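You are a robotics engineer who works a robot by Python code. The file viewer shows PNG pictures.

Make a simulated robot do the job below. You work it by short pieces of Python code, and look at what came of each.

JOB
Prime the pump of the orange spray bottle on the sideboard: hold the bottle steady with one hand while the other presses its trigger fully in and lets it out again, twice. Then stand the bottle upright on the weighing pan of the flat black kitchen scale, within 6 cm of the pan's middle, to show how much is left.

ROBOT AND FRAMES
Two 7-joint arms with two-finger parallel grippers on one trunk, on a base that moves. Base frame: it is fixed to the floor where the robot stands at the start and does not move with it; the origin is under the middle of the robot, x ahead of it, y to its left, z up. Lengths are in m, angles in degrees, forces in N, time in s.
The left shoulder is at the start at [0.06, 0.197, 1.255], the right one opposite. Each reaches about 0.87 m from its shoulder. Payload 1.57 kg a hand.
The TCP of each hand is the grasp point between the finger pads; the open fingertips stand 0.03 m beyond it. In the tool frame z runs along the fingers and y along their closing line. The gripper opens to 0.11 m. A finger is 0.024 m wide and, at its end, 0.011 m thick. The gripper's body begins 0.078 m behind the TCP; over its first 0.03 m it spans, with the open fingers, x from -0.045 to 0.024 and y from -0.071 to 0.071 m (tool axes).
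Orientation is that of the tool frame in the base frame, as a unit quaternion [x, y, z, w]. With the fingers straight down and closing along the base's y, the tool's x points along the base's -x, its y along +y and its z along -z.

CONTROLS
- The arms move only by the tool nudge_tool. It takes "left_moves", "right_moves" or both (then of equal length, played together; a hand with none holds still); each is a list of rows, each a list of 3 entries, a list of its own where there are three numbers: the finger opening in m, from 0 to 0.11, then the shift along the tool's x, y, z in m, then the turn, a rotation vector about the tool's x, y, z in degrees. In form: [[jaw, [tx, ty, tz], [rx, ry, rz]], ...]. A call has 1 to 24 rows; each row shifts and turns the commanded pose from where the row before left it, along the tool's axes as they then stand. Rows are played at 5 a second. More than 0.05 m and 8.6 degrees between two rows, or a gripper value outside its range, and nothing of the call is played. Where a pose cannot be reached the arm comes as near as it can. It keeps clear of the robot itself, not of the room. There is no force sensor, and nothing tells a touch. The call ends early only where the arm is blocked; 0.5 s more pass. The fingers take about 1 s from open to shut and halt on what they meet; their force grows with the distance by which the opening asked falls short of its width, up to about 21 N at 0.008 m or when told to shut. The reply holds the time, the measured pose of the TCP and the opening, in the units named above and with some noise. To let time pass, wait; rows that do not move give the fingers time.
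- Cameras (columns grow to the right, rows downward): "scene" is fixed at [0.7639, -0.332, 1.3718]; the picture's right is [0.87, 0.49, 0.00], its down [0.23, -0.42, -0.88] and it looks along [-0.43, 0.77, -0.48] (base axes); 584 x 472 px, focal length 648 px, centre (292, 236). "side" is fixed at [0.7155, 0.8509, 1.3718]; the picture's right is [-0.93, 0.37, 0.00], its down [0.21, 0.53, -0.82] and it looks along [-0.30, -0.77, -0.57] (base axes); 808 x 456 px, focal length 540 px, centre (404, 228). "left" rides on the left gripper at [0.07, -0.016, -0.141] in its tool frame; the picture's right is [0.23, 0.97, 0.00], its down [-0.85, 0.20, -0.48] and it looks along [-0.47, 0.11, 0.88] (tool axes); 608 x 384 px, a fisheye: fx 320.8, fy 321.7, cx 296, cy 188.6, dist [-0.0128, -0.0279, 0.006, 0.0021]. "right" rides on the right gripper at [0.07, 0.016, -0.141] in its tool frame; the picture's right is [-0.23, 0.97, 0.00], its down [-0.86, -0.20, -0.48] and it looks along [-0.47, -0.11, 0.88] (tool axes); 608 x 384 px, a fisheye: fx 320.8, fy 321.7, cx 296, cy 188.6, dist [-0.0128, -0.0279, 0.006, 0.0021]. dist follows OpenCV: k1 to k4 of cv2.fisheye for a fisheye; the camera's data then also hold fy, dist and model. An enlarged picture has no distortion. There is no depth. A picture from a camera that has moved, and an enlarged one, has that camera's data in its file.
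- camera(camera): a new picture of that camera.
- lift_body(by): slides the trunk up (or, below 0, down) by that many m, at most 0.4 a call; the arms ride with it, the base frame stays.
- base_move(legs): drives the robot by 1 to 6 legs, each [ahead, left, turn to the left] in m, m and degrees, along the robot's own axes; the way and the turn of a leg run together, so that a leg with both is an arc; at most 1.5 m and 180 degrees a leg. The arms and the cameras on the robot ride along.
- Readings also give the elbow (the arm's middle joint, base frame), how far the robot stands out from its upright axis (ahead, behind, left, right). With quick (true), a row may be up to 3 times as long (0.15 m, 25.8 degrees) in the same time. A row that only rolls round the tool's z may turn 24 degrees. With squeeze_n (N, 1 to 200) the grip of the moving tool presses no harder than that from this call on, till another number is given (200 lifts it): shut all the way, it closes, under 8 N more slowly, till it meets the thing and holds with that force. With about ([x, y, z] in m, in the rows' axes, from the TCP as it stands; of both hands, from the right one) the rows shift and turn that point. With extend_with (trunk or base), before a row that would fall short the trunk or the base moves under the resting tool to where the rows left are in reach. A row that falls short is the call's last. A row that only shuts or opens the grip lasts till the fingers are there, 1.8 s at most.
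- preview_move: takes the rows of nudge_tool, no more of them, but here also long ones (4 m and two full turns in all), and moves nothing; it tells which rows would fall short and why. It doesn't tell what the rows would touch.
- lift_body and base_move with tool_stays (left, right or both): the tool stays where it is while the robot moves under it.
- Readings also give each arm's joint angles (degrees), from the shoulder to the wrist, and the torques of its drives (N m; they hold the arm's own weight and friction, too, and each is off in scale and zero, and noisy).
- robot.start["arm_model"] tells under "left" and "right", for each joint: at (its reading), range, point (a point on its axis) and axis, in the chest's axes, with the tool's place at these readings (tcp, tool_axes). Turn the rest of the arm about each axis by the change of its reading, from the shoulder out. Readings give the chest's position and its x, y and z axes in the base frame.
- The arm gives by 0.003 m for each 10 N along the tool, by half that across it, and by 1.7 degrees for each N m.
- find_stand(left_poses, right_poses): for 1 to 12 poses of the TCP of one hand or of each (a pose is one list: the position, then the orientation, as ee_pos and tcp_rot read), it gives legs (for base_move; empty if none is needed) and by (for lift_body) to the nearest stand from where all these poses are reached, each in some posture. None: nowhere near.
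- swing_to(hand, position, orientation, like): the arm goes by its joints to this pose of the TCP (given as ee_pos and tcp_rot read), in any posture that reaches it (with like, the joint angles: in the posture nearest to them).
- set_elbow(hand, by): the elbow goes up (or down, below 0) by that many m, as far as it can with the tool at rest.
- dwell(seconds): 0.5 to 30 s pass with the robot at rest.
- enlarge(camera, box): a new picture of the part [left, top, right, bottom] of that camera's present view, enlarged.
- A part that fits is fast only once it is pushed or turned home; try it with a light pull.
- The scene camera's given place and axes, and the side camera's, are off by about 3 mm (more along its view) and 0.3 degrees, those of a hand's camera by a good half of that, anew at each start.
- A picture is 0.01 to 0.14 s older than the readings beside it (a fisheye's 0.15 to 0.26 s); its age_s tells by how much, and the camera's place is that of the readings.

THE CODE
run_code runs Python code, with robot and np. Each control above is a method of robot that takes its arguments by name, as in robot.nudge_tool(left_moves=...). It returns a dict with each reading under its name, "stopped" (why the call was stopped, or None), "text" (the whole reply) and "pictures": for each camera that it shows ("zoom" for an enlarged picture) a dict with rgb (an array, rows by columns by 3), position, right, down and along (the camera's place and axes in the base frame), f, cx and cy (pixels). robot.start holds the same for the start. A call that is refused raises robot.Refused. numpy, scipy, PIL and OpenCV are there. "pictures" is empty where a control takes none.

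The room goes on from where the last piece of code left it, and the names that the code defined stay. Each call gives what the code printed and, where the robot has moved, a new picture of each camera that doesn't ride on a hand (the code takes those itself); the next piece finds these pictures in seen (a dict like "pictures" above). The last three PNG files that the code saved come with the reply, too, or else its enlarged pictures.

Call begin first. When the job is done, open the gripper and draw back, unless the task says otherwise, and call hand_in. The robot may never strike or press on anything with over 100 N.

Request:
begin()

```text
The code runs in /workdir/runs/start0.
time_s: 0.0
left_ee_pos: [0.3634, 0.3924, 1.0629]
left_tcp_rot: [-0.001, 1.0, 0.0, -0.001]
left_width: 0.11
left_joint angles: [31.6, 20.8, -1.3, 121.9, 0.8, 37.2, -33.4]
left_joint torques: [-0.49, -10.35, 1.07, -4.55, 0.05, 0.05, -0.09]
left_elbow: [0.1795, 0.2733, 1.5338]
right_ee_pos: [0.3799, 0.023, 1.118]
right_tcp_rot: [0.0, 1.0, -0.001, 0.0]
right_width: 0.1098
right_joint angles: [-31.4, 18.1, 3.6, 113.0, -1.6, 48.8, 35.9]
right_joint torques: [0.24, -10.22, 0.05, -8.03, 0.07, -0.03, 0.01]
right_elbow: [0.169, -0.127, 1.5383]
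trunk travel left (down, up): [-0.75, 0.24]
robot x, y, heading: [0.005, -0.0001, -0.1]
stands out: [0.436, 0.29, 0.464, 0.288]
chest position: [0.0026, 0.0016, 1.2539]
chest axes: [[1.0, 0.0, -0.0017], [0.0, 1.0, -0.0015], [0.0017, 0.0015, 1.0]]
at 0 s; pictures: scene, side
```

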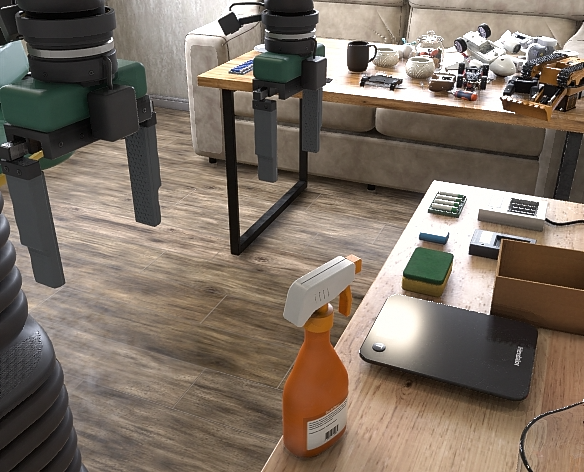

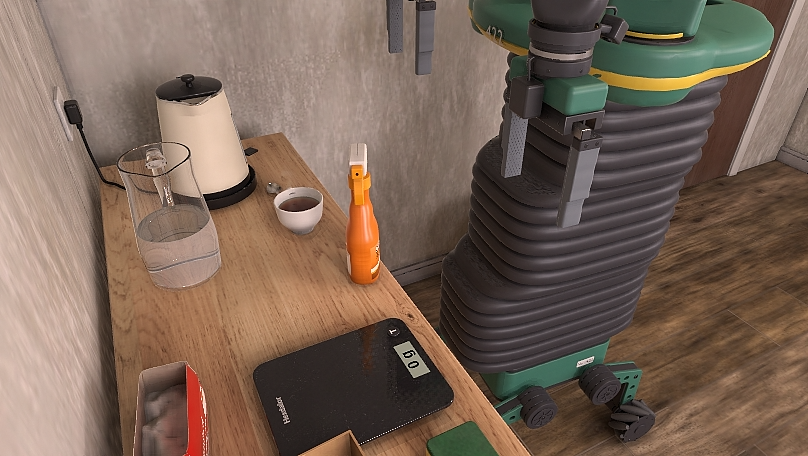

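```python
import json
print(robot.start.keys())
print(robot.start['arm_model'])
for k,v in robot.start['pictures'].items():
    print(k,{a:b for a,b in v.items() if a!='rgb'})
from PIL import Image
def save(p,name):
    Image.fromarray(np.asarray(p['rgb']).astype(np.uint8)).save(name)
z1=robot.enlarge(camera='scene',box=[240,230,420,472]);print(z1['text'])
z2=robot.enlarge(camera='side',box=[290,130,440,300]);
save(z1['pictures']['zoom'],'z1.png');save(z2['pictures']['zoom'],'z2.png')
r=robot.camera(camera='right');save(r['pictures']['right'],'r.png')
for z in (z1,z2): print({a:b for a,b in z['pictures']['zoom'].items() if a!='rgb'})
print({a:b for a,b in r['pictures']['right'].items() if a!='rgb'})
```

```text
dict_keys(['stopped', 'text', 'time_s', 'left_ee_pos', 'left_tcp_rot', 'left_width', 'left_joint angles', 'left_joint torques', 'left_elbow', 'right_ee_pos', 'right_tcp_rot', 'right_width', 'right_joint angles', 'right_joint torques', 'right_elbow', 'trunk travel left (down, up)', 'robot x, y, heading', 'stands out', 'chest position', 'chest axes', 'pictures', 'arm_model'])
{'left': {'at': [31.58, 20.84, -1.3, 121.92, 0.76, 37.2, -33.4], 'range': [[-129.0, 129.0], [-18.0, 155.0], [-147.0, 147.0], [2.0, 147.0], [-164.0, 164.0], [-115.0, 115.0], [-172.0, 172.0]], 'point': [[0.058, 0.1955, -0.0986], [0.0578, 0.1954, 0.0014], [0.0859, 0.2126, 0.0885], [0.1793, 0.2709, 0.2793], [0.2533, 0.3191, 0.2222], [0.3599, 0.3894, 0.055], [0.36, 0.3896, -0.015]], 'axis': [[-0.0017, -0.0015, 1.0], [-0.5237, 0.8519, 0.0003], [-0.3015, -0.1849, -0.9354], [-0.5416, 0.8406, 0.0084], [-0.5066, -0.3344, 0.7947], [-0.5506, 0.8348, 0.0003], [-0.0024, -0.0019, 1.0]], 'slides': [False, False, False, False, False, False, False], 'tcp': [0.3605, 0.3899, -0.188], 'tool_axes': [[-1.0, 0.0, -0.0024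], [-0.0001, 1.0, 0.0019], [0.0024, 0.0019, -1.0]]}, 'right': {'at': [-31.45, 18.12, 3.59, 113.03, -1.55, 48.84, 35.87], 'range': [[-129.0, 129.0], [-18.0, 155.0], [-147.0, 147.0], [2.0, 147.0], [-164.0, 164.0], [-115.0, 115.0], [-172.0, 172.0]], 'point': [[0.058, -0.1989, -0.0992], [0.0578, -0.199, 0.0008], [0.0824, -0.184, 0.0894], [0.1673, -0.1296, 0.2853], [0.2473, -0.0729, 0.2471], [0.3761, 0.0201, 0.1092], [0.3763, 0.0201, 0.0392]], 'axis': [[0.0017, 0.0015, -1.0], [-0.5218, 0.8531, 0.0003], [0.2636, 0.1609, 0.9511], [-0.5715, 0.8204, 0.0197], [0.612, 0.442, -0.6558], [-0.5861, 0.8103, -0.0008], [0.003, 0.0012, -1.0]], 'slides': [False, False, False, False, False, False, False], 'tcp': [0.3768, 0.0203, -0.1338], 'tool_axes': [[-1.0, -0.0001, -0.003], [-0.0001, 1.0, 0.0012], [0.003, 0.0012, -1.0]]}}
scene {'position': array([ 0.7639, -0.332 ,  1.3718]), 'right': array([0.8736, 0.4867, 0.    ]), 'down': array([ 0.2327, -0.4178, -0.8782]), 'along': array([-0.4274,  0.7672, -0.4782]), 'f': 648.4, 'cx': 292.0, 'cy': 236.0, 'age_s': 0.044}
right {'position': array([0.3089, 0.0391, 1.2596]), 'right': array([ 0.2262,  0.9741, -0.0016]), 'down': array([ 0.8551, -0.1978,  0.4792]), 'along': array([ 0.4665, -0.1097, -0.8777]), 'f': 320.8, 'cx': 296.0, 'cy': 188.6, 'fy': 321.7, 'dist': array([-0.0128, -0.0279,  0.006 ,  0.0021]), 'model': 'fisheye', 'age_s': 0.193}
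left {'position': array([0.2944, 0.3771, 1.2033]), 'right': array([-0.2278,  0.9737, -0.0011]), 'down': array([0.8554, 0.2007, 0.4775]), 'along': array([ 0.4652,  0.1078, -0.8787]), 'f': 320.8, 'cx': 296.0, 'cy': 188.6, 'fy': 321.7, 'dist': array([-0.0128, -0.0279,  0.006 ,  0.0021]), 'model': 'fisheye', 'age_s': 0.178}
side {'position': array([0.7155, 0.8509, 1.3718]), 'right': array([-0.9303,  0.3669,  0.    ]), 'down': array([ 0.208 ,  0.5274, -0.8238]), 'along': array([-0.3022, -0.7664, -0.5669]), 'f': 540.4, 'cx': 404.0, 'cy': 228.0, 'age_s': 0.041}
1.95 times; it has an f, cx and cy of its own
{'position': array([ 0.7639, -0.332 ,  1.3718]), 'right': array([0.8736, 0.4867, 0.    ]), 'down': array([ 0.2327, -0.4178, -0.8782]), 'along': array([-0.4274,  0.7672, -0.4782]), 'f': 1264.7, 'cx': 217.9, 'cy': 11.7, 'age_s': 0.044}
{'position': array([0.7155, 0.8509, 1.3718]), 'right': array([-0.9303,  0.3669,  0.    ]), 'down': array([ 0.208 ,  0.5274, -0.8238]), 'along': array([-0.3022, -0.7664, -0.5669]), 'f': 1449.6, 'cx': 508.6, 'cy': 262.9, 'age_s': 0.041}
{'position': array([0.3089, 0.0391, 1.2596]), 'right': array([ 0.2262,  0.9741, -0.0016]), 'down': array([ 0.8551, -0.1978,  0.4792]), 'along': array([ 0.4665, -0.1097, -0.8777]), 'f': 320.8, 'cx': 296.0, 'cy': 188.6, 'fy': 321.7, 'dist': array([-0.0128, -0.0279,  0.006 ,  0.0021]), 'model': 'fisheye', 'age_s': 0.193}
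at 0 s; pictures: z1.png, z2.png, r.png
```

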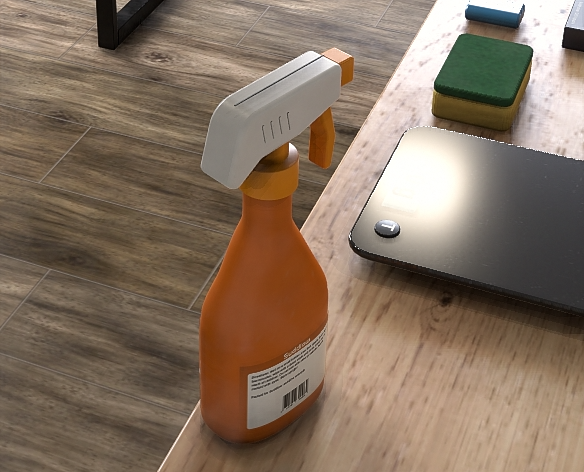

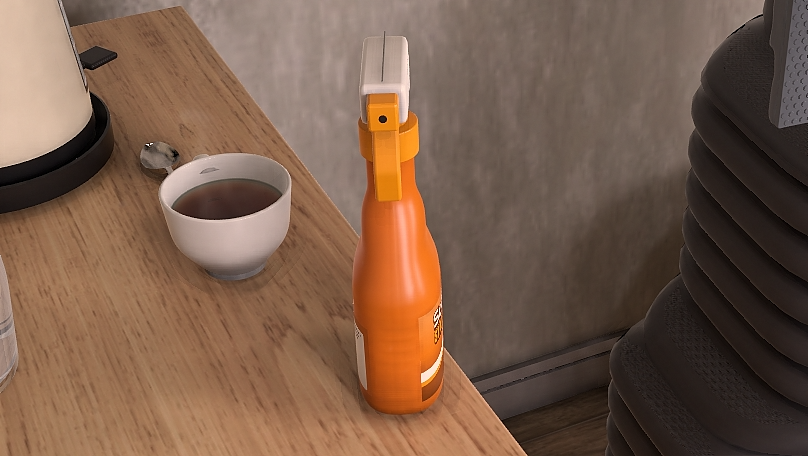

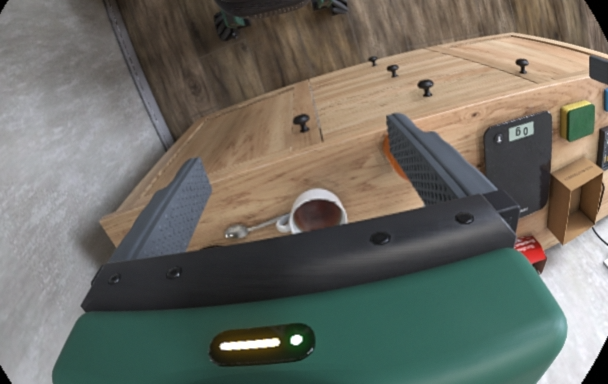

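```python
import cv2
from scipy.spatial.transform import Rotation as Rot
np.set_printoptions(precision=4,suppress=True,linewidth=150)
def ray(p,u,v):
    if p.get('model')=='fisheye':
        K=np.array([[p['f'],0,p['cx']],[0,p['fy'],p['cy']],[0,0,1.]])
        x,y=cv2.fisheye.undistortPoints(np.array([[[u,v]]],float),K,np.array(p['dist'],float))[0,0]
    else:
        x=(u-p['cx'])/p['f'];y=(v-p['cy'])/p.get('fy',p['f'])
    d=x*np.array(p['right'])+y*np.array(p['down'])+np.array(p['along'])
    return np.array(p['position'],float),d/np.linalg.norm(d)
def tri(*obs):
    A=np.zeros((3,3));b=np.zeros(3);rs=[]
    for p,u,v in obs:
        o,d=ray(p,u,v);M=np.eye(3)-np.outer(d,d);A+=M;b+=M@o;rs.append((o,M))
    X=np.linalg.solve(A,b)
    return X,[round(float(np.linalg.norm(M@(X-o))),4) for o,M in rs]
def onz(p,u,v,z):
    o,d=ray(p,u,v);return o+d*(z-o[2])/d[2]
def onplane(p,u,v,P,n):
    o,d=ray(p,u,v);return o+d*np.dot(np.array(P)-o,n)/np.dot(d,n)
def proj(p,X):
    X=np.array(X,float)-p['position'];c=np.array([X@p['right'],X@p['down'],X@p['along']])
    if p.get('model')=='fisheye':
        K=np.array([[p['f'],0,p['cx']],[0,p['fy'],p['cy']],[0,0,1.]])
        return cv2.fisheye.distortPoints(np.array([[c[:2]/c[2]]]),K,np.array(p['dist'],float))[0,0]
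    return np.array([p['cx']+p['f']*c[0]/c[2],p['cy']+p.get('fy',p['f'])*c[1]/c[2]])
S0=robot.start['pictures']['scene'];D0=robot.start['pictures']['side']
Z1=z1['pictures']['zoom'];Z2=z2['pictures']['zoom']
print('seam back',tri((Z1,236,105),(Z2,385,32)))
print('seam front',tri((Z1,323,56),(Z2,383,82)))
print('trigger tip',tri((Z1,322,166),(Z2,388,199)))
print('tare',tri((S0,379,347),(D0,394,331)))
a=robot.enlarge(camera='scene',box=[270,245,380,345])['pictures']['zoom'];save(a,'a.png')
b=robot.enlarge(camera='side',box=[320,135,400,215])['pictures']['zoom'];save(b,'b.png')
c=robot.enlarge(camera='side',box=[230,300,480,456])['pictures']['zoom'];save(c,'c.png')
```

```text
seam back (array([0.5097, 0.1445, 1.0233]), [0.0009, 0.0009])
seam front (array([0.5297, 0.2059, 1.026 ]), [0.0011, 0.0011])
trigger tip (array([0.5313, 0.2064, 0.955 ]), [0.0003, 0.0003])
tare (array([0.5272, 0.3369, 0.819 ]), [0.0009, 0.0009])
at 0 s; pictures: a.png, b.png, c.png
```

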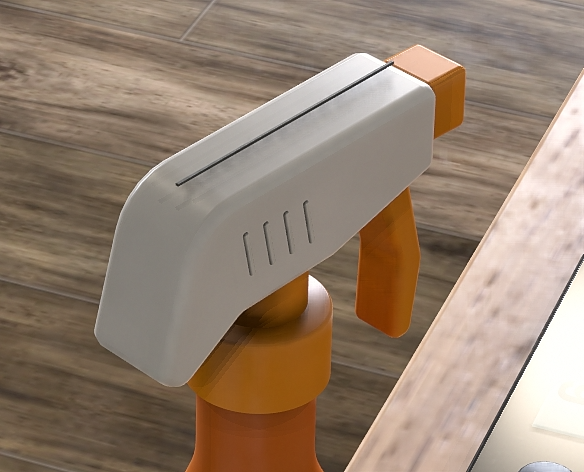

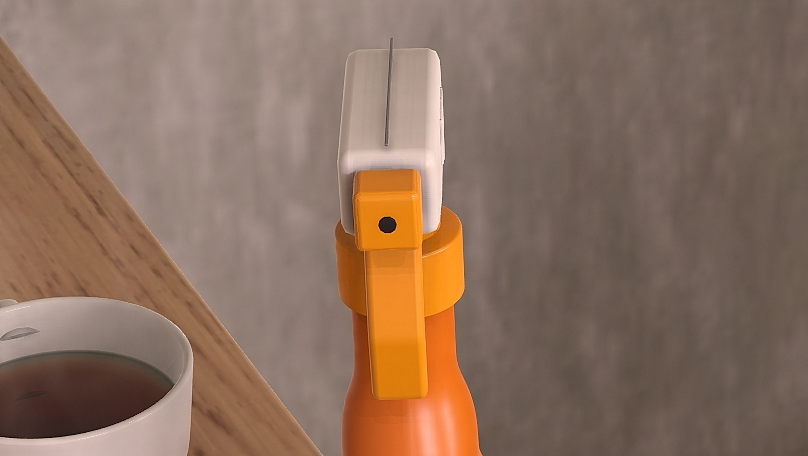

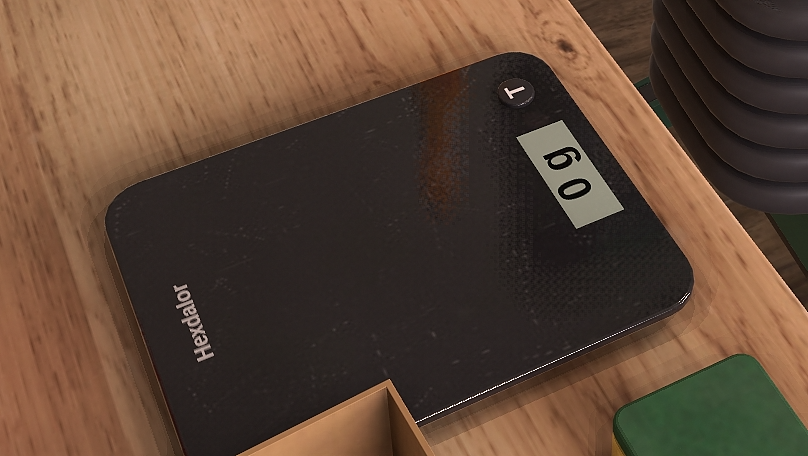

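```python
A,B,C=a,b,c
sb,_=tri((A,177,185),(B,392,39));sf,_2=tri((A,393,63),(B,387,145));print(sb,_,sf,_2)
fw=sf-sb;fw[2]=0;fw/=np.linalg.norm(fw);print(fw,np.degrees(np.arctan2(fw[1],fw[0])))
nn=np.array([fw[1],-fw[0],0]) # toward wall / scene camera
def pl(p,u,v,off=0):
    X=onplane(p,u,v,sb+nn*off,nn);return X,round(float((X-sb)@fw),4),round(float(X[2]),4)
for name,p,u,v,off in [('trig tip front',A,408,332,.006),('trig tip back',A,392,336,.006),('trig knee',A,420,258,.006),('trig top',A,410,188,.006),('trig back-far',A,357,315,-.006),('nozzle top front',A,465,68,.008),('nozzle bot front',A,464,122,.008),('head rear bottom near',A,175,386,.013),('head rear bottom far',A,96,338,-.013),('head rear top near',A,205,215,.013),('head front bottom',A,432,168,.013),('collar L',A,187,380,0),('collar R',A,332,340,0),('neck L',A,196,425,0),('neck R',A,316,425,0)]:
    print(name,pl(p,u,v,off))
print('nozzle hole',onplane(B,387,225,sf+fw*.018,fw))
# axis
for nm,o1,o2 in [('neck',(A,256,420),(B,404,335)),('collar top',(A,262,310),(B,399,232)),('base',(Z1,263,402),(Z2,401,385))]:
    print(nm,tri(o1,o2))
for uv in [(105,195),(535,45),(705,295)]: print(onz(C,*uv,.817))
for uv in [(395,293),(357,358),(528,403),(540,322)]: print(onz(S0,*uv,.817))
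print('table corner', onz(S0,434,181,.8),onz(S0,262,471,.8),onz(D0,283,133,.8),onz(D0,530,455,.8))
```

```text
[0.5094 0.1438 1.0231] [0.001, 0.001] [0.5301 0.2063 1.0264] [0.0011, 0.0011]
[0.3142 0.9494 0.    ] 71.68974873886214
trig tip front (array([0.5363, 0.2058, 0.957 ]), 0.0673, 0.957)
trig tip back (array([0.5346, 0.2006, 0.9585]), 0.0619, 0.9585)
trig knee (array([0.5372, 0.2085, 0.9763]), 0.0702, 0.9763)
trig top (array([0.5357, 0.2041, 0.9973]), 0.0655, 0.9973)
trig back-far (array([0.5235, 0.2053, 0.9577]), 0.0628, 0.9577)
nozzle top front (array([0.542 , 0.2169, 1.0239]), 0.0796, 1.0239)
nozzle bot front (array([0.5423, 0.2176, 1.0094]), 0.0804, 1.0094)
head rear bottom near (array([0.5175, 0.1269, 0.9859]), -0.0135, 0.9859)
head rear bottom far (array([0.4932, 0.1361, 0.9839]), -0.0124, 0.9839)
head rear top near (array([0.5201, 0.1346, 1.0251]), -0.0053, 1.0251)
head front bottom (array([0.542 , 0.201 , 1.0063]), 0.0645, 1.0063)
collar L (array([0.5102, 0.1461, 0.9724]), 0.0024, 0.9724)
collar R (array([0.5246, 0.1895, 0.9608]), 0.0481, 0.9608)
neck L (array([0.5111, 0.1489, 0.9588]), 0.0053, 0.9588)
neck R (array([0.5232, 0.1854, 0.939 ]), 0.0438, 0.939)
nozzle hole [0.5369 0.223  1.0135]
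neck (array([0.5173, 0.1681, 0.9488]), [0.0011, 0.0011])
collar top (array([0.5177, 0.1679, 0.9797]), [0.0005, 0.0005])
base (array([0.5174, 0.1713, 0.7957]), [0.0027, 0.0027])
[0.7238 0.3279 0.817 ]
[0.5084 0.3089 0.817 ]
[0.496  0.4762 0.817 ]
[0.496  0.4749 0.817 ]
[0.5086 0.3038 0.817 ]
[0.7249 0.327  0.817 ]
[0.7057 0.5057 0.817 ]
table corner [0.4016 0.9558 0.8   ] [0.4886 0.0939 0.8   ] [ 0.5388 -0.4243  0.8   ] [0.4451 0.5632 0.8   ]
at 0 s; pictures: none, as the robot has not moved
```

```python
AX=np.array([0.5175,0.168,0]);UP=np.array([0,0,1.])
# body half thickness from side zoom (nearly head on), half width from scene zoom
for v,(u0,u1) in [(190,(364,416)),(240,(359,432)),(290,(353,442)),(340,(355,443)),(385,(360,443))]:
    p0=onplane(Z2,u0,v,AX,fw);p1=onplane(Z2,u1,v,AX,fw);print('side',v,round(p0[2],3),round((p0-AX)@nn,4),round((p1-AX)@nn,4))
vd=AX-S0['position'];vd[2]=0;vd/=np.linalg.norm(vd);pr=np.array([vd[1],-vd[0],0]);print('angle view/fw',np.degrees(np.arccos(vd@fw)))
for v,(u0,u1) in [(210,(243,293)),(260,(224,315)),(310,(202,328)),(350,(200,327)),(400,(202,323))]:
    p0=onplane(Z1,u0,v,AX,vd);p1=onplane(Z1,u1,v,AX,vd);print('scene',v,round(p0[2],3),round(p1[2],3),round((p0-AX)@pr,4),round((p1-AX)@pr,4))
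R0=r['pictures']['right']
print('cup rim centre',tri((Z2,225,187),(R0,318,212)))
print('cup base',onz(Z2,236,268,.795), 'rim R',onz(Z2,291,180,.85),'rim L',onz(Z2,159,195,.85))
print('kettle',onz(D0,210,190,.8),'pitcher',onz(D0,187,265,.8))
def Rz(head,pitch,camup=True):
    h,p=np.radians([head,pitch]);z=np.array([np.cos(h)*np.cos(p),np.sin(h)*np.cos(p),-np.sin(p)])
    x=UP-z*(UP@z);x/=np.linalg.norm(x)
    if not camup:x=-x
    return Rot.from_matrix(np.c_[x,np.cross(z,x),z])
def pose(P,R):return [float(x) for x in list(P)+list(R.as_quat())]
HF=71.7
for cu in (True,False):
  RL=Rz(HF-90,0,cu);RR=Rz(HF,15)
  PL=AX+fw*.014+UP*.965;PR=AX+UP*.865
  print(robot.find_stand(left_poses=[pose(PL,RL),pose(PL-nn*.1,RL)],right_poses=[pose(PR,RR),pose(PR-RR.apply([0,0,.1]),RR),pose(PR+UP*.08,RR)])['text'])
```

```text
side 190 0.936 0.0165 -0.0132
side 240 0.902 0.0213 -0.0213
side 290 0.866 0.027 -0.0263
side 340 0.828 0.028 -0.0259
side 385 0.793 0.0271 -0.025
angle view/fw 44.544329216179555
scene 210 0.944 0.945 -0.0143 0.013
scene 260 0.909 0.911 -0.0247 0.0263
scene 310 0.872 0.875 -0.0373 0.0351
scene 350 0.841 0.844 -0.0387 0.0358
scene 400 0.801 0.804 -0.0377 0.035
cup rim centre (array([0.5804, 0.0075, 0.8546]), [0.0091, 0.0091])
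cup base [0.5874 0.0071 0.795 ] rim R [ 0.5404 -0.004   0.85  ] rim L [ 0.629  -0.0178  0.85  ]
kettle [ 0.7348 -0.1997  0.8   ] pitcher [0.794  0.0458 0.8   ]
legs: []
by: -0.1
legs: []
by: -0.1
at 0 s; pictures: scene, side
```

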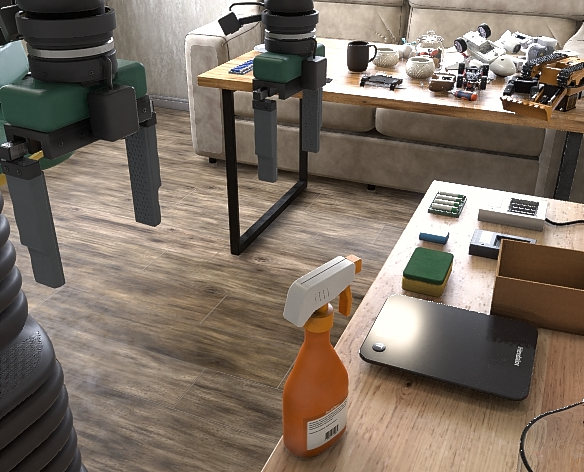

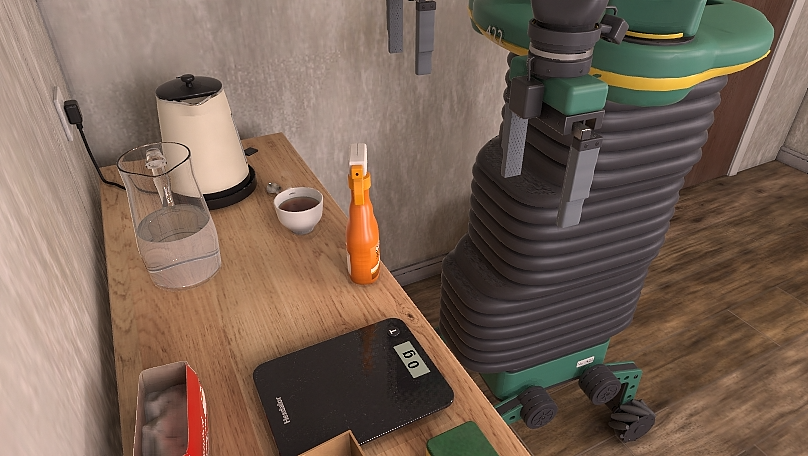

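```python
from scipy.optimize import least_squares
print('wall',onz(D0,400,287,0),onz(D0,440,275,0),onz(D0,730,175,0))
AM=robot.start['arm_model']
def fk(hand,q,chest,Rc=np.eye(3)):
    m=AM[hand];R=np.eye(3);t=np.zeros(3);pts=[]
    for i in range(7):
        p=np.array(m['point'][i]);ax=np.array(m['axis'][i]);ax=ax/np.linalg.norm(ax)
        pts.append(R@p+t)
        Ri=Rot.from_rotvec(ax*np.radians(q[i]-m['at'][i])).as_matrix()
        t=R@(p-Ri@p)+t;R=R@Ri
    T=R@np.array(m['tcp'])+t;Rt=R@np.array(m['tool_axes']).T
    return Rc@T+chest,Rot.from_matrix(Rc@Rt),[Rc@p+chest for p in pts]
def ik(hand,P,R,chest,q0,Rc=np.eye(3),w=2e-4):
    lo,hi=np.array(AM[hand]['range']).T;mid=(lo+hi)/2;hw=(hi-lo)/2
    def f(q):
        T,Rt,_=fk(hand,q,chest,Rc);return np.r_[(T-P),(Rt*R.inv()).as_rotvec()*.3,w*10*((q-mid)/hw)**3]
    s=least_squares(f,np.clip(q0,lo+1,hi-1),bounds=(lo,hi));return s.x,np.linalg.norm(f(s.x)[:6])
RR=Rz(HF,22);PR=AX+UP*.852
rng=np.random.default_rng(0)
for bx,by,dz in [(-.12,0,-.1),(-.15,0.05,-.15),(-.15,0.0,-.2)]:
  ch=np.array([bx,by,1.254+dz]);print('chest',ch)
  for hand,P,R in [('right',PR,RR),('left',PL-nn*.015,Rz(HF-90,0,False)),('left',PL-nn*.015,Rz(HF-90,0,True))]:
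    got=[]
    for k in range(7):
        q,e=ik(hand,P,R,ch,np.array(AM[hand]['at'])+rng.normal(0,50,7)*(k>0))
        if e<2e-3 and not any(np.abs(q-g).max()<15 for g in got):
            got.append(q);pts=fk(hand,q,ch)[2];print(' ',hand,q.round(0),'elbow',pts[3].round(2),'wrist',pts[5].round(2))
```

```text
wall [ 0.1462 -0.6351  0.    ] [-0.028  -0.6445  0.    ] [-1.7786 -0.8333  0.    ]
chest [-0.12   0.     1.154]
  right [ 6. 92. 46. 60. 52. 27. 49.] elbow [ 0.25 -0.21  1.12] wrist [ 0.45 -0.05  0.94]
  right [ -46.  100.  -64.   60.  -23.  -78. -115.] elbow [ 0.17 -0.    1.08] wrist [ 0.45 -0.05  0.94]
  left [ 59.  85.  51. 115. -49. -52. -40.] elbow [0.12 0.45 1.16] wrist [0.28 0.26 0.96]
  left [  -3.   64.  -15.  115.  159.   92. -166.] elbow [0.23 0.19 1.26] wrist [0.28 0.26 0.96]
  left [ -59.  129.  -78.  115. -141.   77.  -83.] elbow [0.09 0.01 0.95] wrist [0.28 0.26 0.96]
  left [ 63.  90.  55. 115. 130.  47. -46.] elbow [0.1  0.46 1.13] wrist [0.28 0.26 0.96]
  left [ 76. 115.  70. 115. -42. -27. 103.] elbow [0.04 0.46 1.02] wrist [0.28 0.26 0.97]
  left [  84.  144.   85.  115. -164.   18. -159.] elbow [-0.01  0.37  0.9 ] wrist [0.28 0.26 0.97]
  left [ -58.  128.  -77.  115. -142.   78.   96.] elbow [0.09 0.01 0.96] wrist [0.28 0.26 0.97]
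  left [-56. 121. -74. 115.  35. -82. -90.] elbow [ 0.11 -0.    0.99] wrist [0.28 0.26 0.96]
chest [-0.15   0.05   1.104]
  right [10. 84. 42. 60. 49. 34. 57.] elbow [ 0.22 -0.18  1.11] wrist [ 0.45 -0.05  0.94]
  right [ -30.   83.  -40.   60.  -53.  -73. -124.] elbow [ 0.19 -0.01  1.11] wrist [ 0.45 -0.05  0.94]
  left [ 52.  81.  57. 114. -35. -52. -46.] elbow [0.12 0.47 1.14] wrist [0.28 0.26 0.96]
  left [ 59.  95.  68. 114. 146.  43. 116.] elbow [0.09 0.49 1.07] wrist [0.28 0.26 0.96]
  left [  62.  150.  106.  114. -164.   30.   15.] elbow [0.01 0.37 0.84] wrist [0.28 0.26 0.96]
  left [ 52.  81.  58. 114. 145.  52. -47.] elbow [0.12 0.47 1.14] wrist [0.28 0.26 0.96]
  left [ 64. 109.  77. 114. -27. -35.  95.] elbow [0.07 0.49 0.99] wrist [0.28 0.26 0.97]
  left [ -61.  123.  -85.  114. -151.   71.  100.] elbow [0.07 0.04 0.93] wrist [0.28 0.26 0.97]
chest [-0.15   0.     1.054]
  right [ 4. 78. 41. 61. 52. 31. 62.] elbow [ 0.22 -0.2   1.09] wrist [ 0.45 -0.05  0.94]
  left [ 53.  63.  51. 117. -38. -52. -27.] elbow [0.1  0.41 1.18] wrist [0.28 0.26 0.96]
  left [ -14.   50.  -28.  117.  158.   83. -154.] elbow [0.16 0.15 1.23] wrist [0.28 0.26 0.96]
  left [ 53.  63.  51. 117. 142.  52. -27.] elbow [0.1  0.41 1.18] wrist [0.28 0.26 0.97]
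at 0 s; pictures: none, as the robot has not moved
```

```python
st=robot.base_move(legs=[[-0.14,0.03,0]]);print(st['stopped'],st['robot x, y, heading'])
st=robot.lift_body(by=-0.13);print(st['text'])
def cur(hand,s=None):
    s=s or st
    return np.array(s[hand+'_ee_pos']),Rot.from_quat(s[hand+'_tcp_rot'])
def rows_to(P0,R0,P1,R1,jaw,step=.03,ang=7,n=None):
    dr=(R0.inv()*R1).as_rotvec()
    n=n or max(1,int(np.ceil(max(np.linalg.norm(P1-P0)/step,np.degrees(np.linalg.norm(dr))/ang))))
    out=[];R=R0
    for i in range(n):
        out.append([float(jaw),[float(x) for x in R.inv().apply((P1-P0)/n)],[float(x) for x in np.degrees(dr/n)]])
        R=R*Rot.from_rotvec(dr/n)
    return out
def show(s=None):
    s=s or st
    print('t',s['time_s'],'stopped',s['stopped'])
    for h in('left','right'):print(' ',h,np.array(s[h+'_ee_pos']),np.array(s[h+'_tcp_rot']),'w',s[h+'_width'],'q',s[h+'_joint angles'],'elb',s[h+'_elbow'])
def go(hand,P,R,jaw,step=.03,ang=7,**kw):
    global st
    P0,R0=cur(hand);rows=rows_to(P0,R0,np.array(P,float),R if R is not None else R0,jaw,step,ang)
    for i in range(0,len(rows),24):
        st=robot.nudge_tool(**{hand+'_moves':rows[i:i+24]},**kw)
        if st['stopped']:print('STOPPED',st['stopped']);break
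    P2,R2=cur(hand);print(hand,'err',P2-P,'deg',round(np.degrees((R2.inv()*(R if R is not None else R0)).magnitude()),2),'w',st[hand+'_width'])
    return st
Pw=np.array([0.36,0.0,0.98])
ch=np.array(st['chest position'])
q,e=ik('right',Pw,RR,ch,[10,84,42,60,49,34,57]);print(q,e,fk('right',q,ch)[2][3])
P0,R0=cur('right');print(robot.preview_move(right_moves=rows_to(P0,R0,Pw,RR,.11))['text'])
```

```text
None [-0.144, 0.0296, -0.1]
time_s: 3.4
left_ee_pos: [0.2251, 0.4245, 0.9953]
left_tcp_rot: [0.0, 1.0, 0.0, -0.001]
left_width: 0.11
left_joint angles: [31.9, 20.8, -1.1, 121.8, 0.7, 37.4, -33.5]
left_joint torques: [-0.09, -9.94, 1.19, -4.77, 0.13, 0.01, -0.12]
left_elbow: [0.0428, 0.3013, 1.4642]
right_ee_pos: [0.2415, 0.0547, 1.0502]
right_tcp_rot: [-0.001, 1.0, -0.001, 0.0]
right_width: 0.1098
right_joint angles: [-31.7, 18.2, 3.4, 112.9, -1.5, 49.0, 35.9]
right_joint torques: [0.04, -9.94, 0.09, -7.58, -0.04, -0.09, 0.02]
right_elbow: [0.0326, -0.0958, 1.4721]
right hand out of reach, approached as far as the arm can: row 1 (row 1: the arm would meet the robot's body; short by 0.062 m and 0.0 degrees)
trunk travel left (down, up): [-0.682, 0.308]
robot x, y, heading: [-0.1419, 0.03, 0.0]
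stands out: [0.436, 0.33, 0.464, 0.292]
chest position: [-0.1365, 0.0313, 1.187]
chest axes: [[1.0, 0.0, -0.0016], [0.0, 1.0, -0.0009], [0.0016, 0.0009, 1.0]]
[ 49.547   67.1691  49.3723 115.9825  60.7526  26.8503  26.7889] 3.3543104001689257e-06 [ 0.1332 -0.3751  1.287 ]
every row is in reach
at 3 s; pictures: scene, side
```

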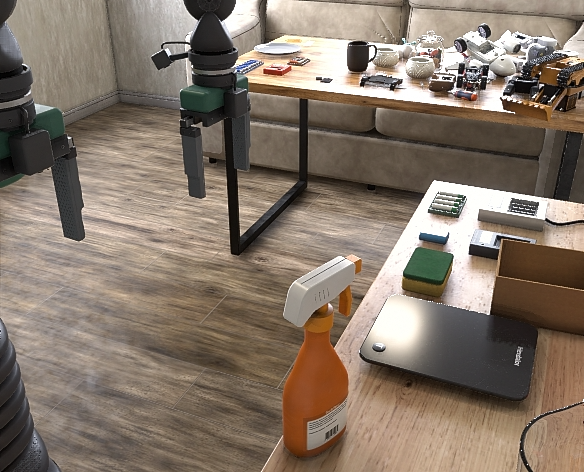

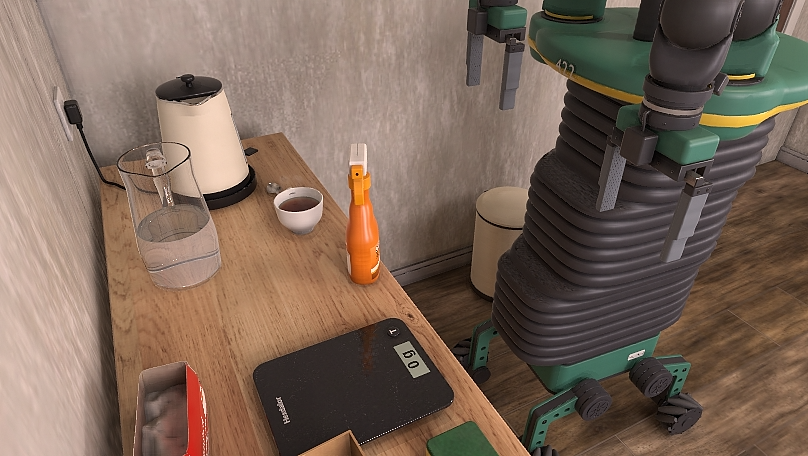

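```python
go('right',Pw,RR,.11);show()
r=robot.camera(camera='right')['pictures']['right'];save(r,'r.png')
```

```text
right err [-0.0031 -0.0007  0.0011] deg 0.2 w 0.1098
t 8.1 stopped None
  left [0.2246 0.4238 0.9949] [ 0.     1.     0.    -0.001] w 0.11 q [32.0, 20.9, -1.1, 121.9, 0.7, 37.3, -33.6] elb [0.0428, 0.3013, 1.4642]
  right [ 0.3569 -0.0007  0.9811] [ 0.672  0.485  0.454 -0.326] w 0.1098 q [21.1, 50.1, 15.2, 117.1, 88.7, 55.6, 14.7] elb [0.1655, -0.2534, 1.3596]
at 8 s; pictures: scene, side, r.png
```

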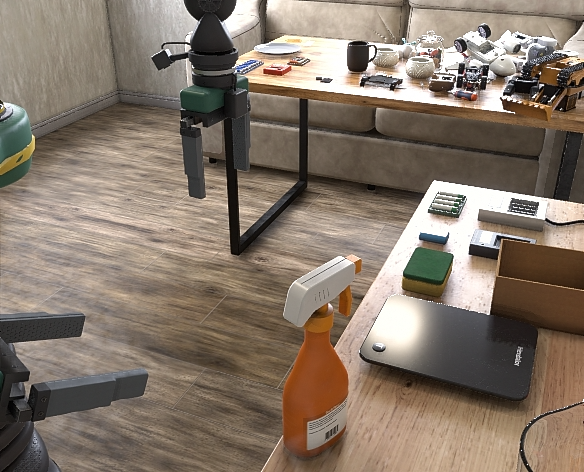

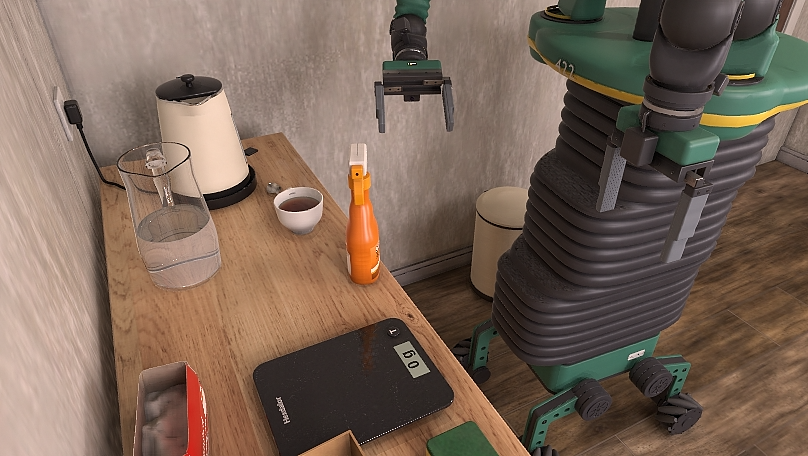

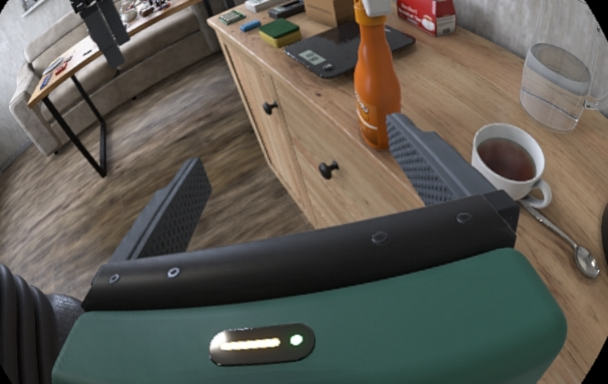

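```python
RLu=Rz(HF-90,5,True);RLd=Rz(HF-90,0,False)
PLw=np.array([0.36,0.30,1.05])
ch=np.array(st['chest position'])
for R in (RLu,RLd):
    P0,R0=cur('left');rows=rows_to(P0,R0,PLw,R,.11,n=22);print(robot.preview_move(left_moves=rows)['text'])
q,e=ik('left',PLw,RLu,ch,[64,100,70,114,-35,-40,100]);print(q,e,fk('left',q,ch)[2][3])
```

```text
every row is in reach
every row is in reach
[106.3114  97.1634  66.291  139.3276 -35.5248 -18.5397 105.0566] 2.489242680625728e-05 [-0.1329  0.5295  1.1358]
at 8 s; pictures: scene, side
```

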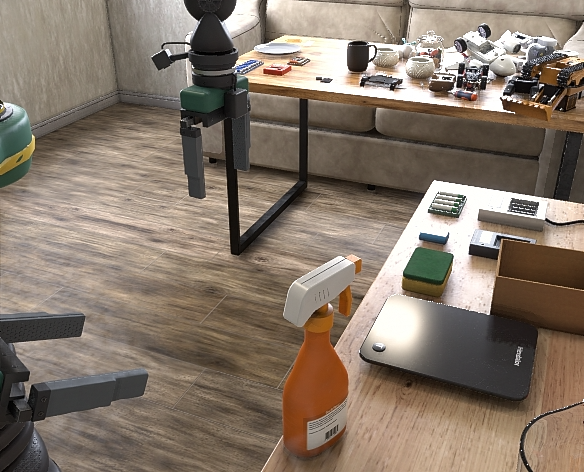

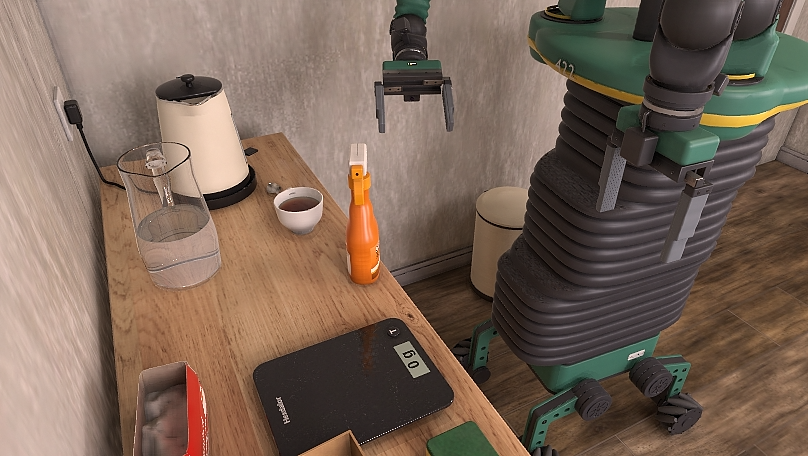

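```python
RL=RLd
PLpre=AX+fw*.014+UP*.985-nn*.15
go('left',PLpre,RL,.11);show()
l=robot.camera(camera='left')['pictures']['left'];save(l,'l.png')
```

```text
left err [-0.0017  0.0009  0.0017] deg 0.25 w 0.11
t 11.9 stopped None
  left [0.3778 0.2293 0.9867] [ 0.112  0.699 -0.114  0.697] w 0.11 q [106.5, 125.5, 56.9, 133.6, -32.9, -18.1, -104.6] elb [-0.1194, 0.467, 0.9918]
  right [ 0.357  -0.0007  0.9809] [ 0.673  0.485  0.454 -0.327] w 0.1098 q [21.1, 50.2, 15.2, 117.0, 88.6, 55.6, 14.9] elb [0.1656, -0.2534, 1.3607]
at 12 s; pictures: scene, side, l.png
```

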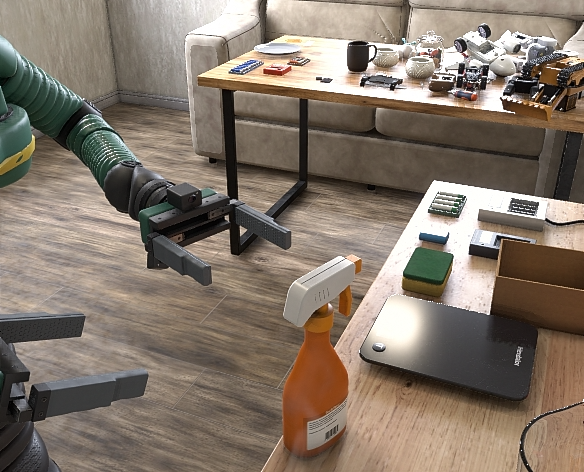

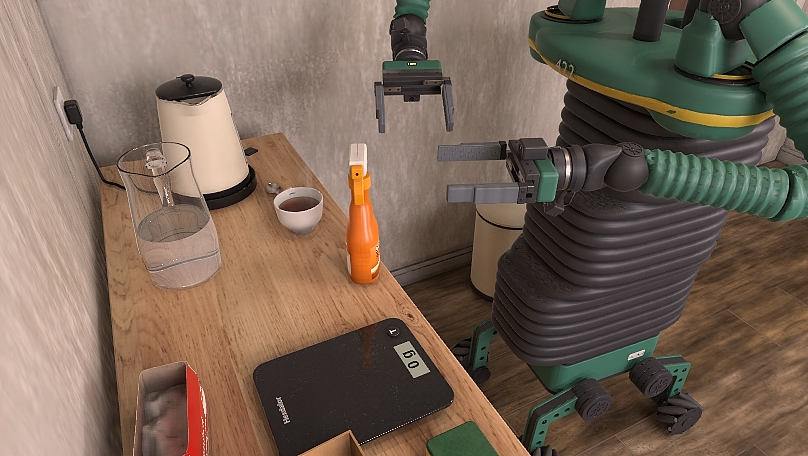

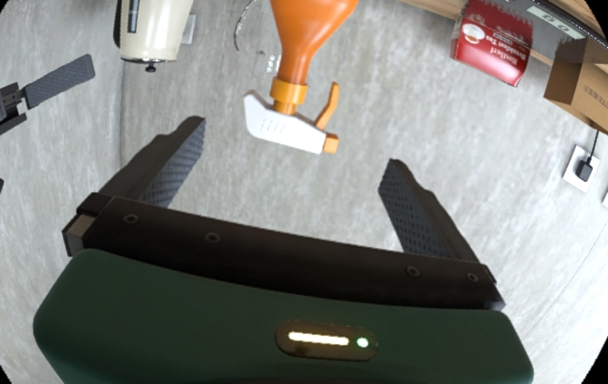

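```python
from PIL import ImageDraw
def ortho(p,name,s0=-.06,s1=.08,z0=.91,z1=1.04,ppm=6000,off=0,ax=None):
    ax=AX if ax is None else ax
    W=int((s1-s0)*ppm);H=int((z1-z0)*ppm)
    s,z=np.meshgrid(s0+np.arange(W)/ppm,z1-np.arange(H)/ppm)
    X=ax+nn*off+s[...,None]*fw+z[...,None]*UP-p['position']
    cx,cy,cz=X@p['right'],X@p['down'],X@p['along']
    if p.get('model')=='fisheye':
        rr=np.hypot(cx,cy);th=np.arctan2(rr,cz);k=p['dist'];td=th*(1+k[0]*th**2+k[1]*th**4+k[2]*th**6+k[3]*th**8)
        u=p['cx']+p['f']*td*cx/rr;v=p['cy']+p['fy']*td*cy/rr
    else:
        u=p['cx']+p['f']*cx/cz;v=p['cy']+p.get('fy',p['f'])*cy/cz
    im=Image.fromarray(cv2.remap(np.asarray(p['rgb']).astype(np.uint8),u.astype(np.float32),v.astype(np.float32),cv2.INTER_CUBIC))
    d=ImageDraw.Draw(im,'RGBA')
    for k in np.arange(np.ceil(s0*100-1e-6),s1*100):
        x=(k/100-s0)*ppm;d.line([(x,0),(x,H)],fill=(0,0,255,70));d.text((x+2,2),'%d'%(k*10),fill=(0,0,255))
    for k in np.arange(np.ceil(z0*100-1e-6),z1*100):
        y=(z1-k/100)*ppm;d.line([(0,y),(W,y)],fill=(0,0,255,70));d.text((2,y-11),'%d'%(k*10),fill=(0,0,255))
    if name: im.save(name)
    return im
def zoom_at(cam,X,half):
    p=robot.camera(camera=cam)['pictures'][cam];u,v=proj(p,X);H,W=p['rgb'].shape[:2]
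    box=[int(max(0,u-half*W/H)),int(max(0,v-half)),int(min(W,u+half*W/H)),int(min(H,v+half))]
    return robot.enlarge(camera=cam,box=box)['pictures']['zoom']
Lz0=zoom_at('left',AX+fw*.01+UP*.975,65);save(Lz0,'lz.png');ortho(Lz0,'o.png')
```

```text
at 12 s; pictures: lz.png, o.png
```

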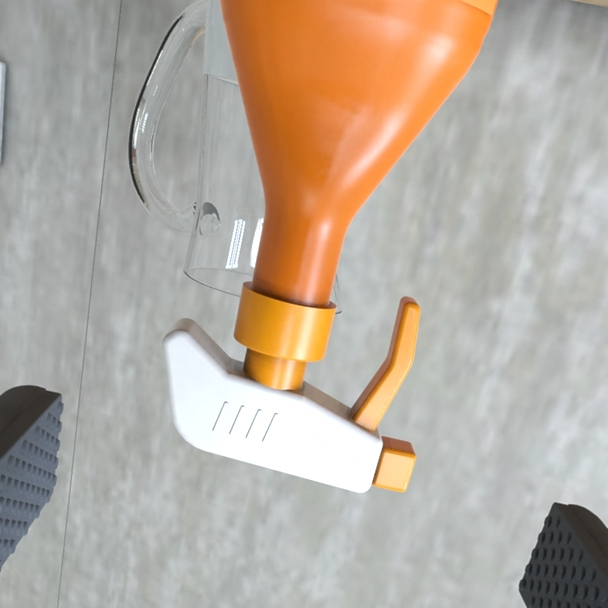

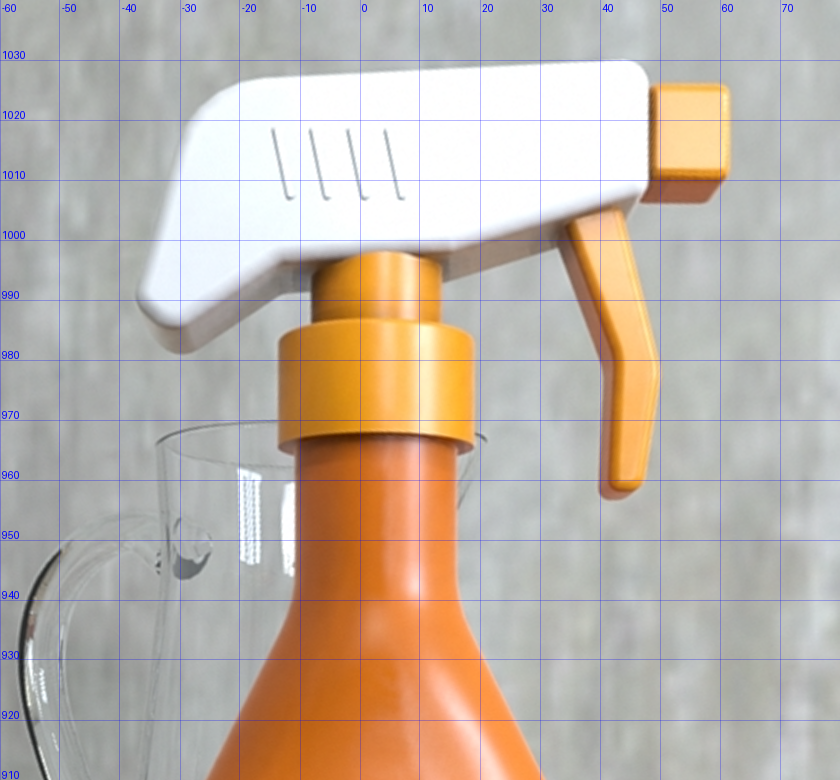

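```python
zR=RR.apply([0,0,1])
PR=AX+fw*.002+UP*.853
Ppre=PR-zR*.125
P0,R0=cur('right')
print(robot.preview_move(right_moves=rows_to(P0,R0,Ppre,RR,.085)+rows_to(Ppre,RR,PR,RR,.085))['text'])
go('right',Ppre+UP*.03,RR,.085);go('right',Ppre,RR,.085);show()
r=robot.camera(camera='right')['pictures']['right'];save(r,'r.png')
```

```text
every row is in reach
right err [0.001  0.0004 0.0014] deg 0.08 w 0.0848
right err [ 0.0008 -0.0003 -0.0023] deg 0.15 w 0.0848
t 14.4 stopped None
  left [0.3765 0.2282 0.9882] [ 0.112  0.699 -0.113  0.697] w 0.11 q [106.7, 125.4, 56.8, 133.9, -32.9, -18.2, -104.6] elb [-0.1205, 0.4687, 0.9931]
  right [0.4825 0.0596 0.8975] [ 0.673  0.485  0.453 -0.327] w 0.0848 q [8.5, 74.0, 14.7, 78.1, 84.1, 51.7, 31.4] elb [0.2259, -0.2043, 1.2388]
at 14 s; pictures: scene, side, r.png
```

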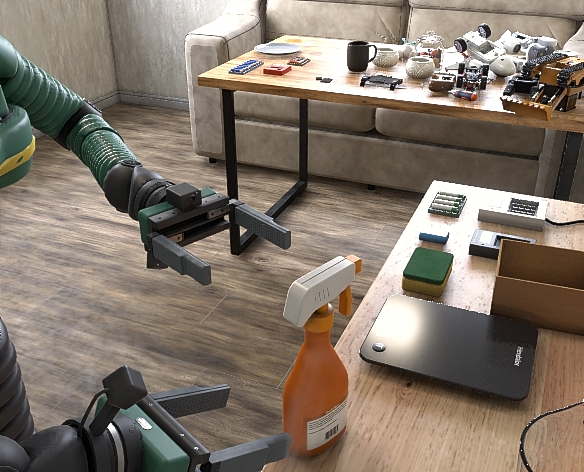

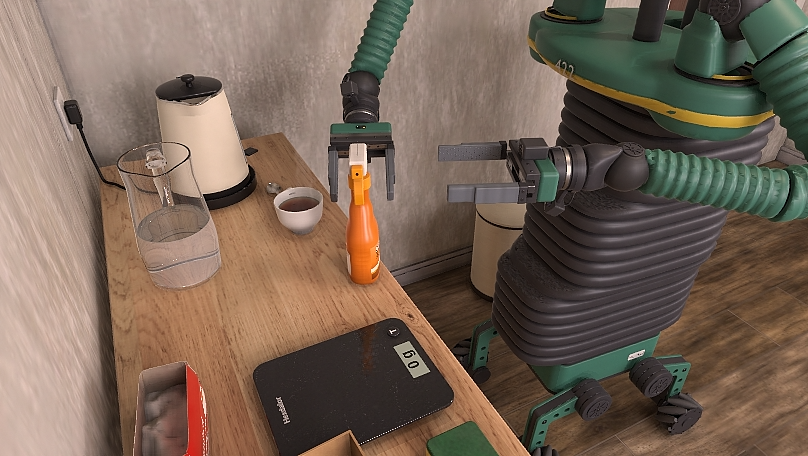

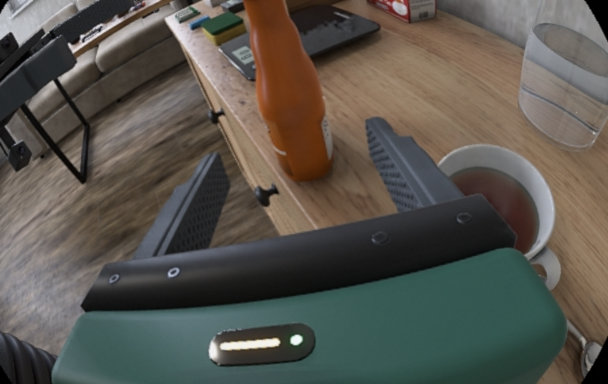

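```python
for (a0,a1) in [((257,90),(321,80)),((268,130),(331,120)),((251,25),(294,22))]:
    p0=onplane(r,*a0,AX,fw);p1=onplane(r,*a1,AX,fw);print(p0[2].round(3),p1[2].round(3),((p0-AX)@nn).round(4),((p1-AX)@nn).round(4))
for uv in [(440,163),(470,146),(520,155),(552,195),(545,240)]:
    X=onz(r,*uv,.853);print('cup rim',X,((X-AX)@fw).round(3),((X-AX)@nn).round(3))
zz=zoom_at('right',AX+UP*.85,90);save(zz,'zz.png')
im=Image.open('zz.png');d=ImageDraw.Draw(im)
for z in np.arange(.80,.94,.01):
    for o in (-.027,0,.027):
        u,v=proj(zz,AX+UP*z+nn*o);d.ellipse([u-2,v-2,u+2,v+2],fill=(0,255,255))
im.save('zz.png')
```

```text
0.883 0.879 -0.0246 0.0269
0.84 0.836 -0.0272 0.0289
0.939 0.933 -0.0132 0.0166
cup rim [0.5793 0.0565 0.853 ] -0.086 0.094
cup rim [0.6099 0.0566 0.853 ] -0.077 0.123
cup rim [0.6394 0.0282 0.853 ] -0.094 0.16
cup rim [ 0.6338 -0.0112  0.853 ] -0.134 0.167
cup rim [ 0.6014 -0.0307  0.853 ] -0.162 0.142
at 14 s; pictures: zz.png
```

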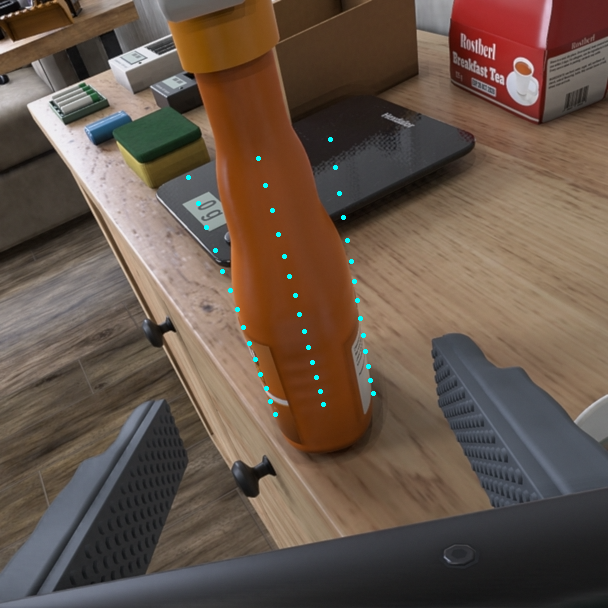

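```python
AX=AX+nn*.001+fw*.002
PR=AX+UP*.853
go('right',PR-zR*.04,RR,.085,step=.02);go('right',PR,RR,.085,step=.012)
Z=[0,0,0]
st=robot.nudge_tool(right_moves=[[.07,Z,Z],[.062,Z,Z],[.056,Z,Z],[.05,Z,Z],[0.0,Z,Z],[0.0,Z,Z]]);show()
r=robot.camera(camera='right')['pictures']['right'];save(r,'r.png')
Lz1=zoom_at('left',AX+fw*.01+UP*.96,75);ortho(Lz1,'o.png')
```

```text
right err [-0.0017  0.0001  0.0011] deg 0.22 w 0.0848
right err [-0.001   0.0014 -0.0014] deg 0.32 w 0.0848
t 20.1 stopped None
  left [0.3764 0.2282 0.9882] [ 0.113  0.698 -0.114  0.698] w 0.11 q [106.6, 125.4, 56.7, 133.9, -32.9, -18.2, -104.6] elb [-0.1205, 0.4687, 0.9931]
  right [0.5199 0.1707 0.8535] [ 0.67   0.487  0.452 -0.331] w 0.0508 q [-5.5, 90.3, 16.3, 49.7, 82.0, 46.2, 44.5] elb [0.2248, -0.1279, 1.1532]
at 20 s; pictures: scene, side, r.png, o.png
```

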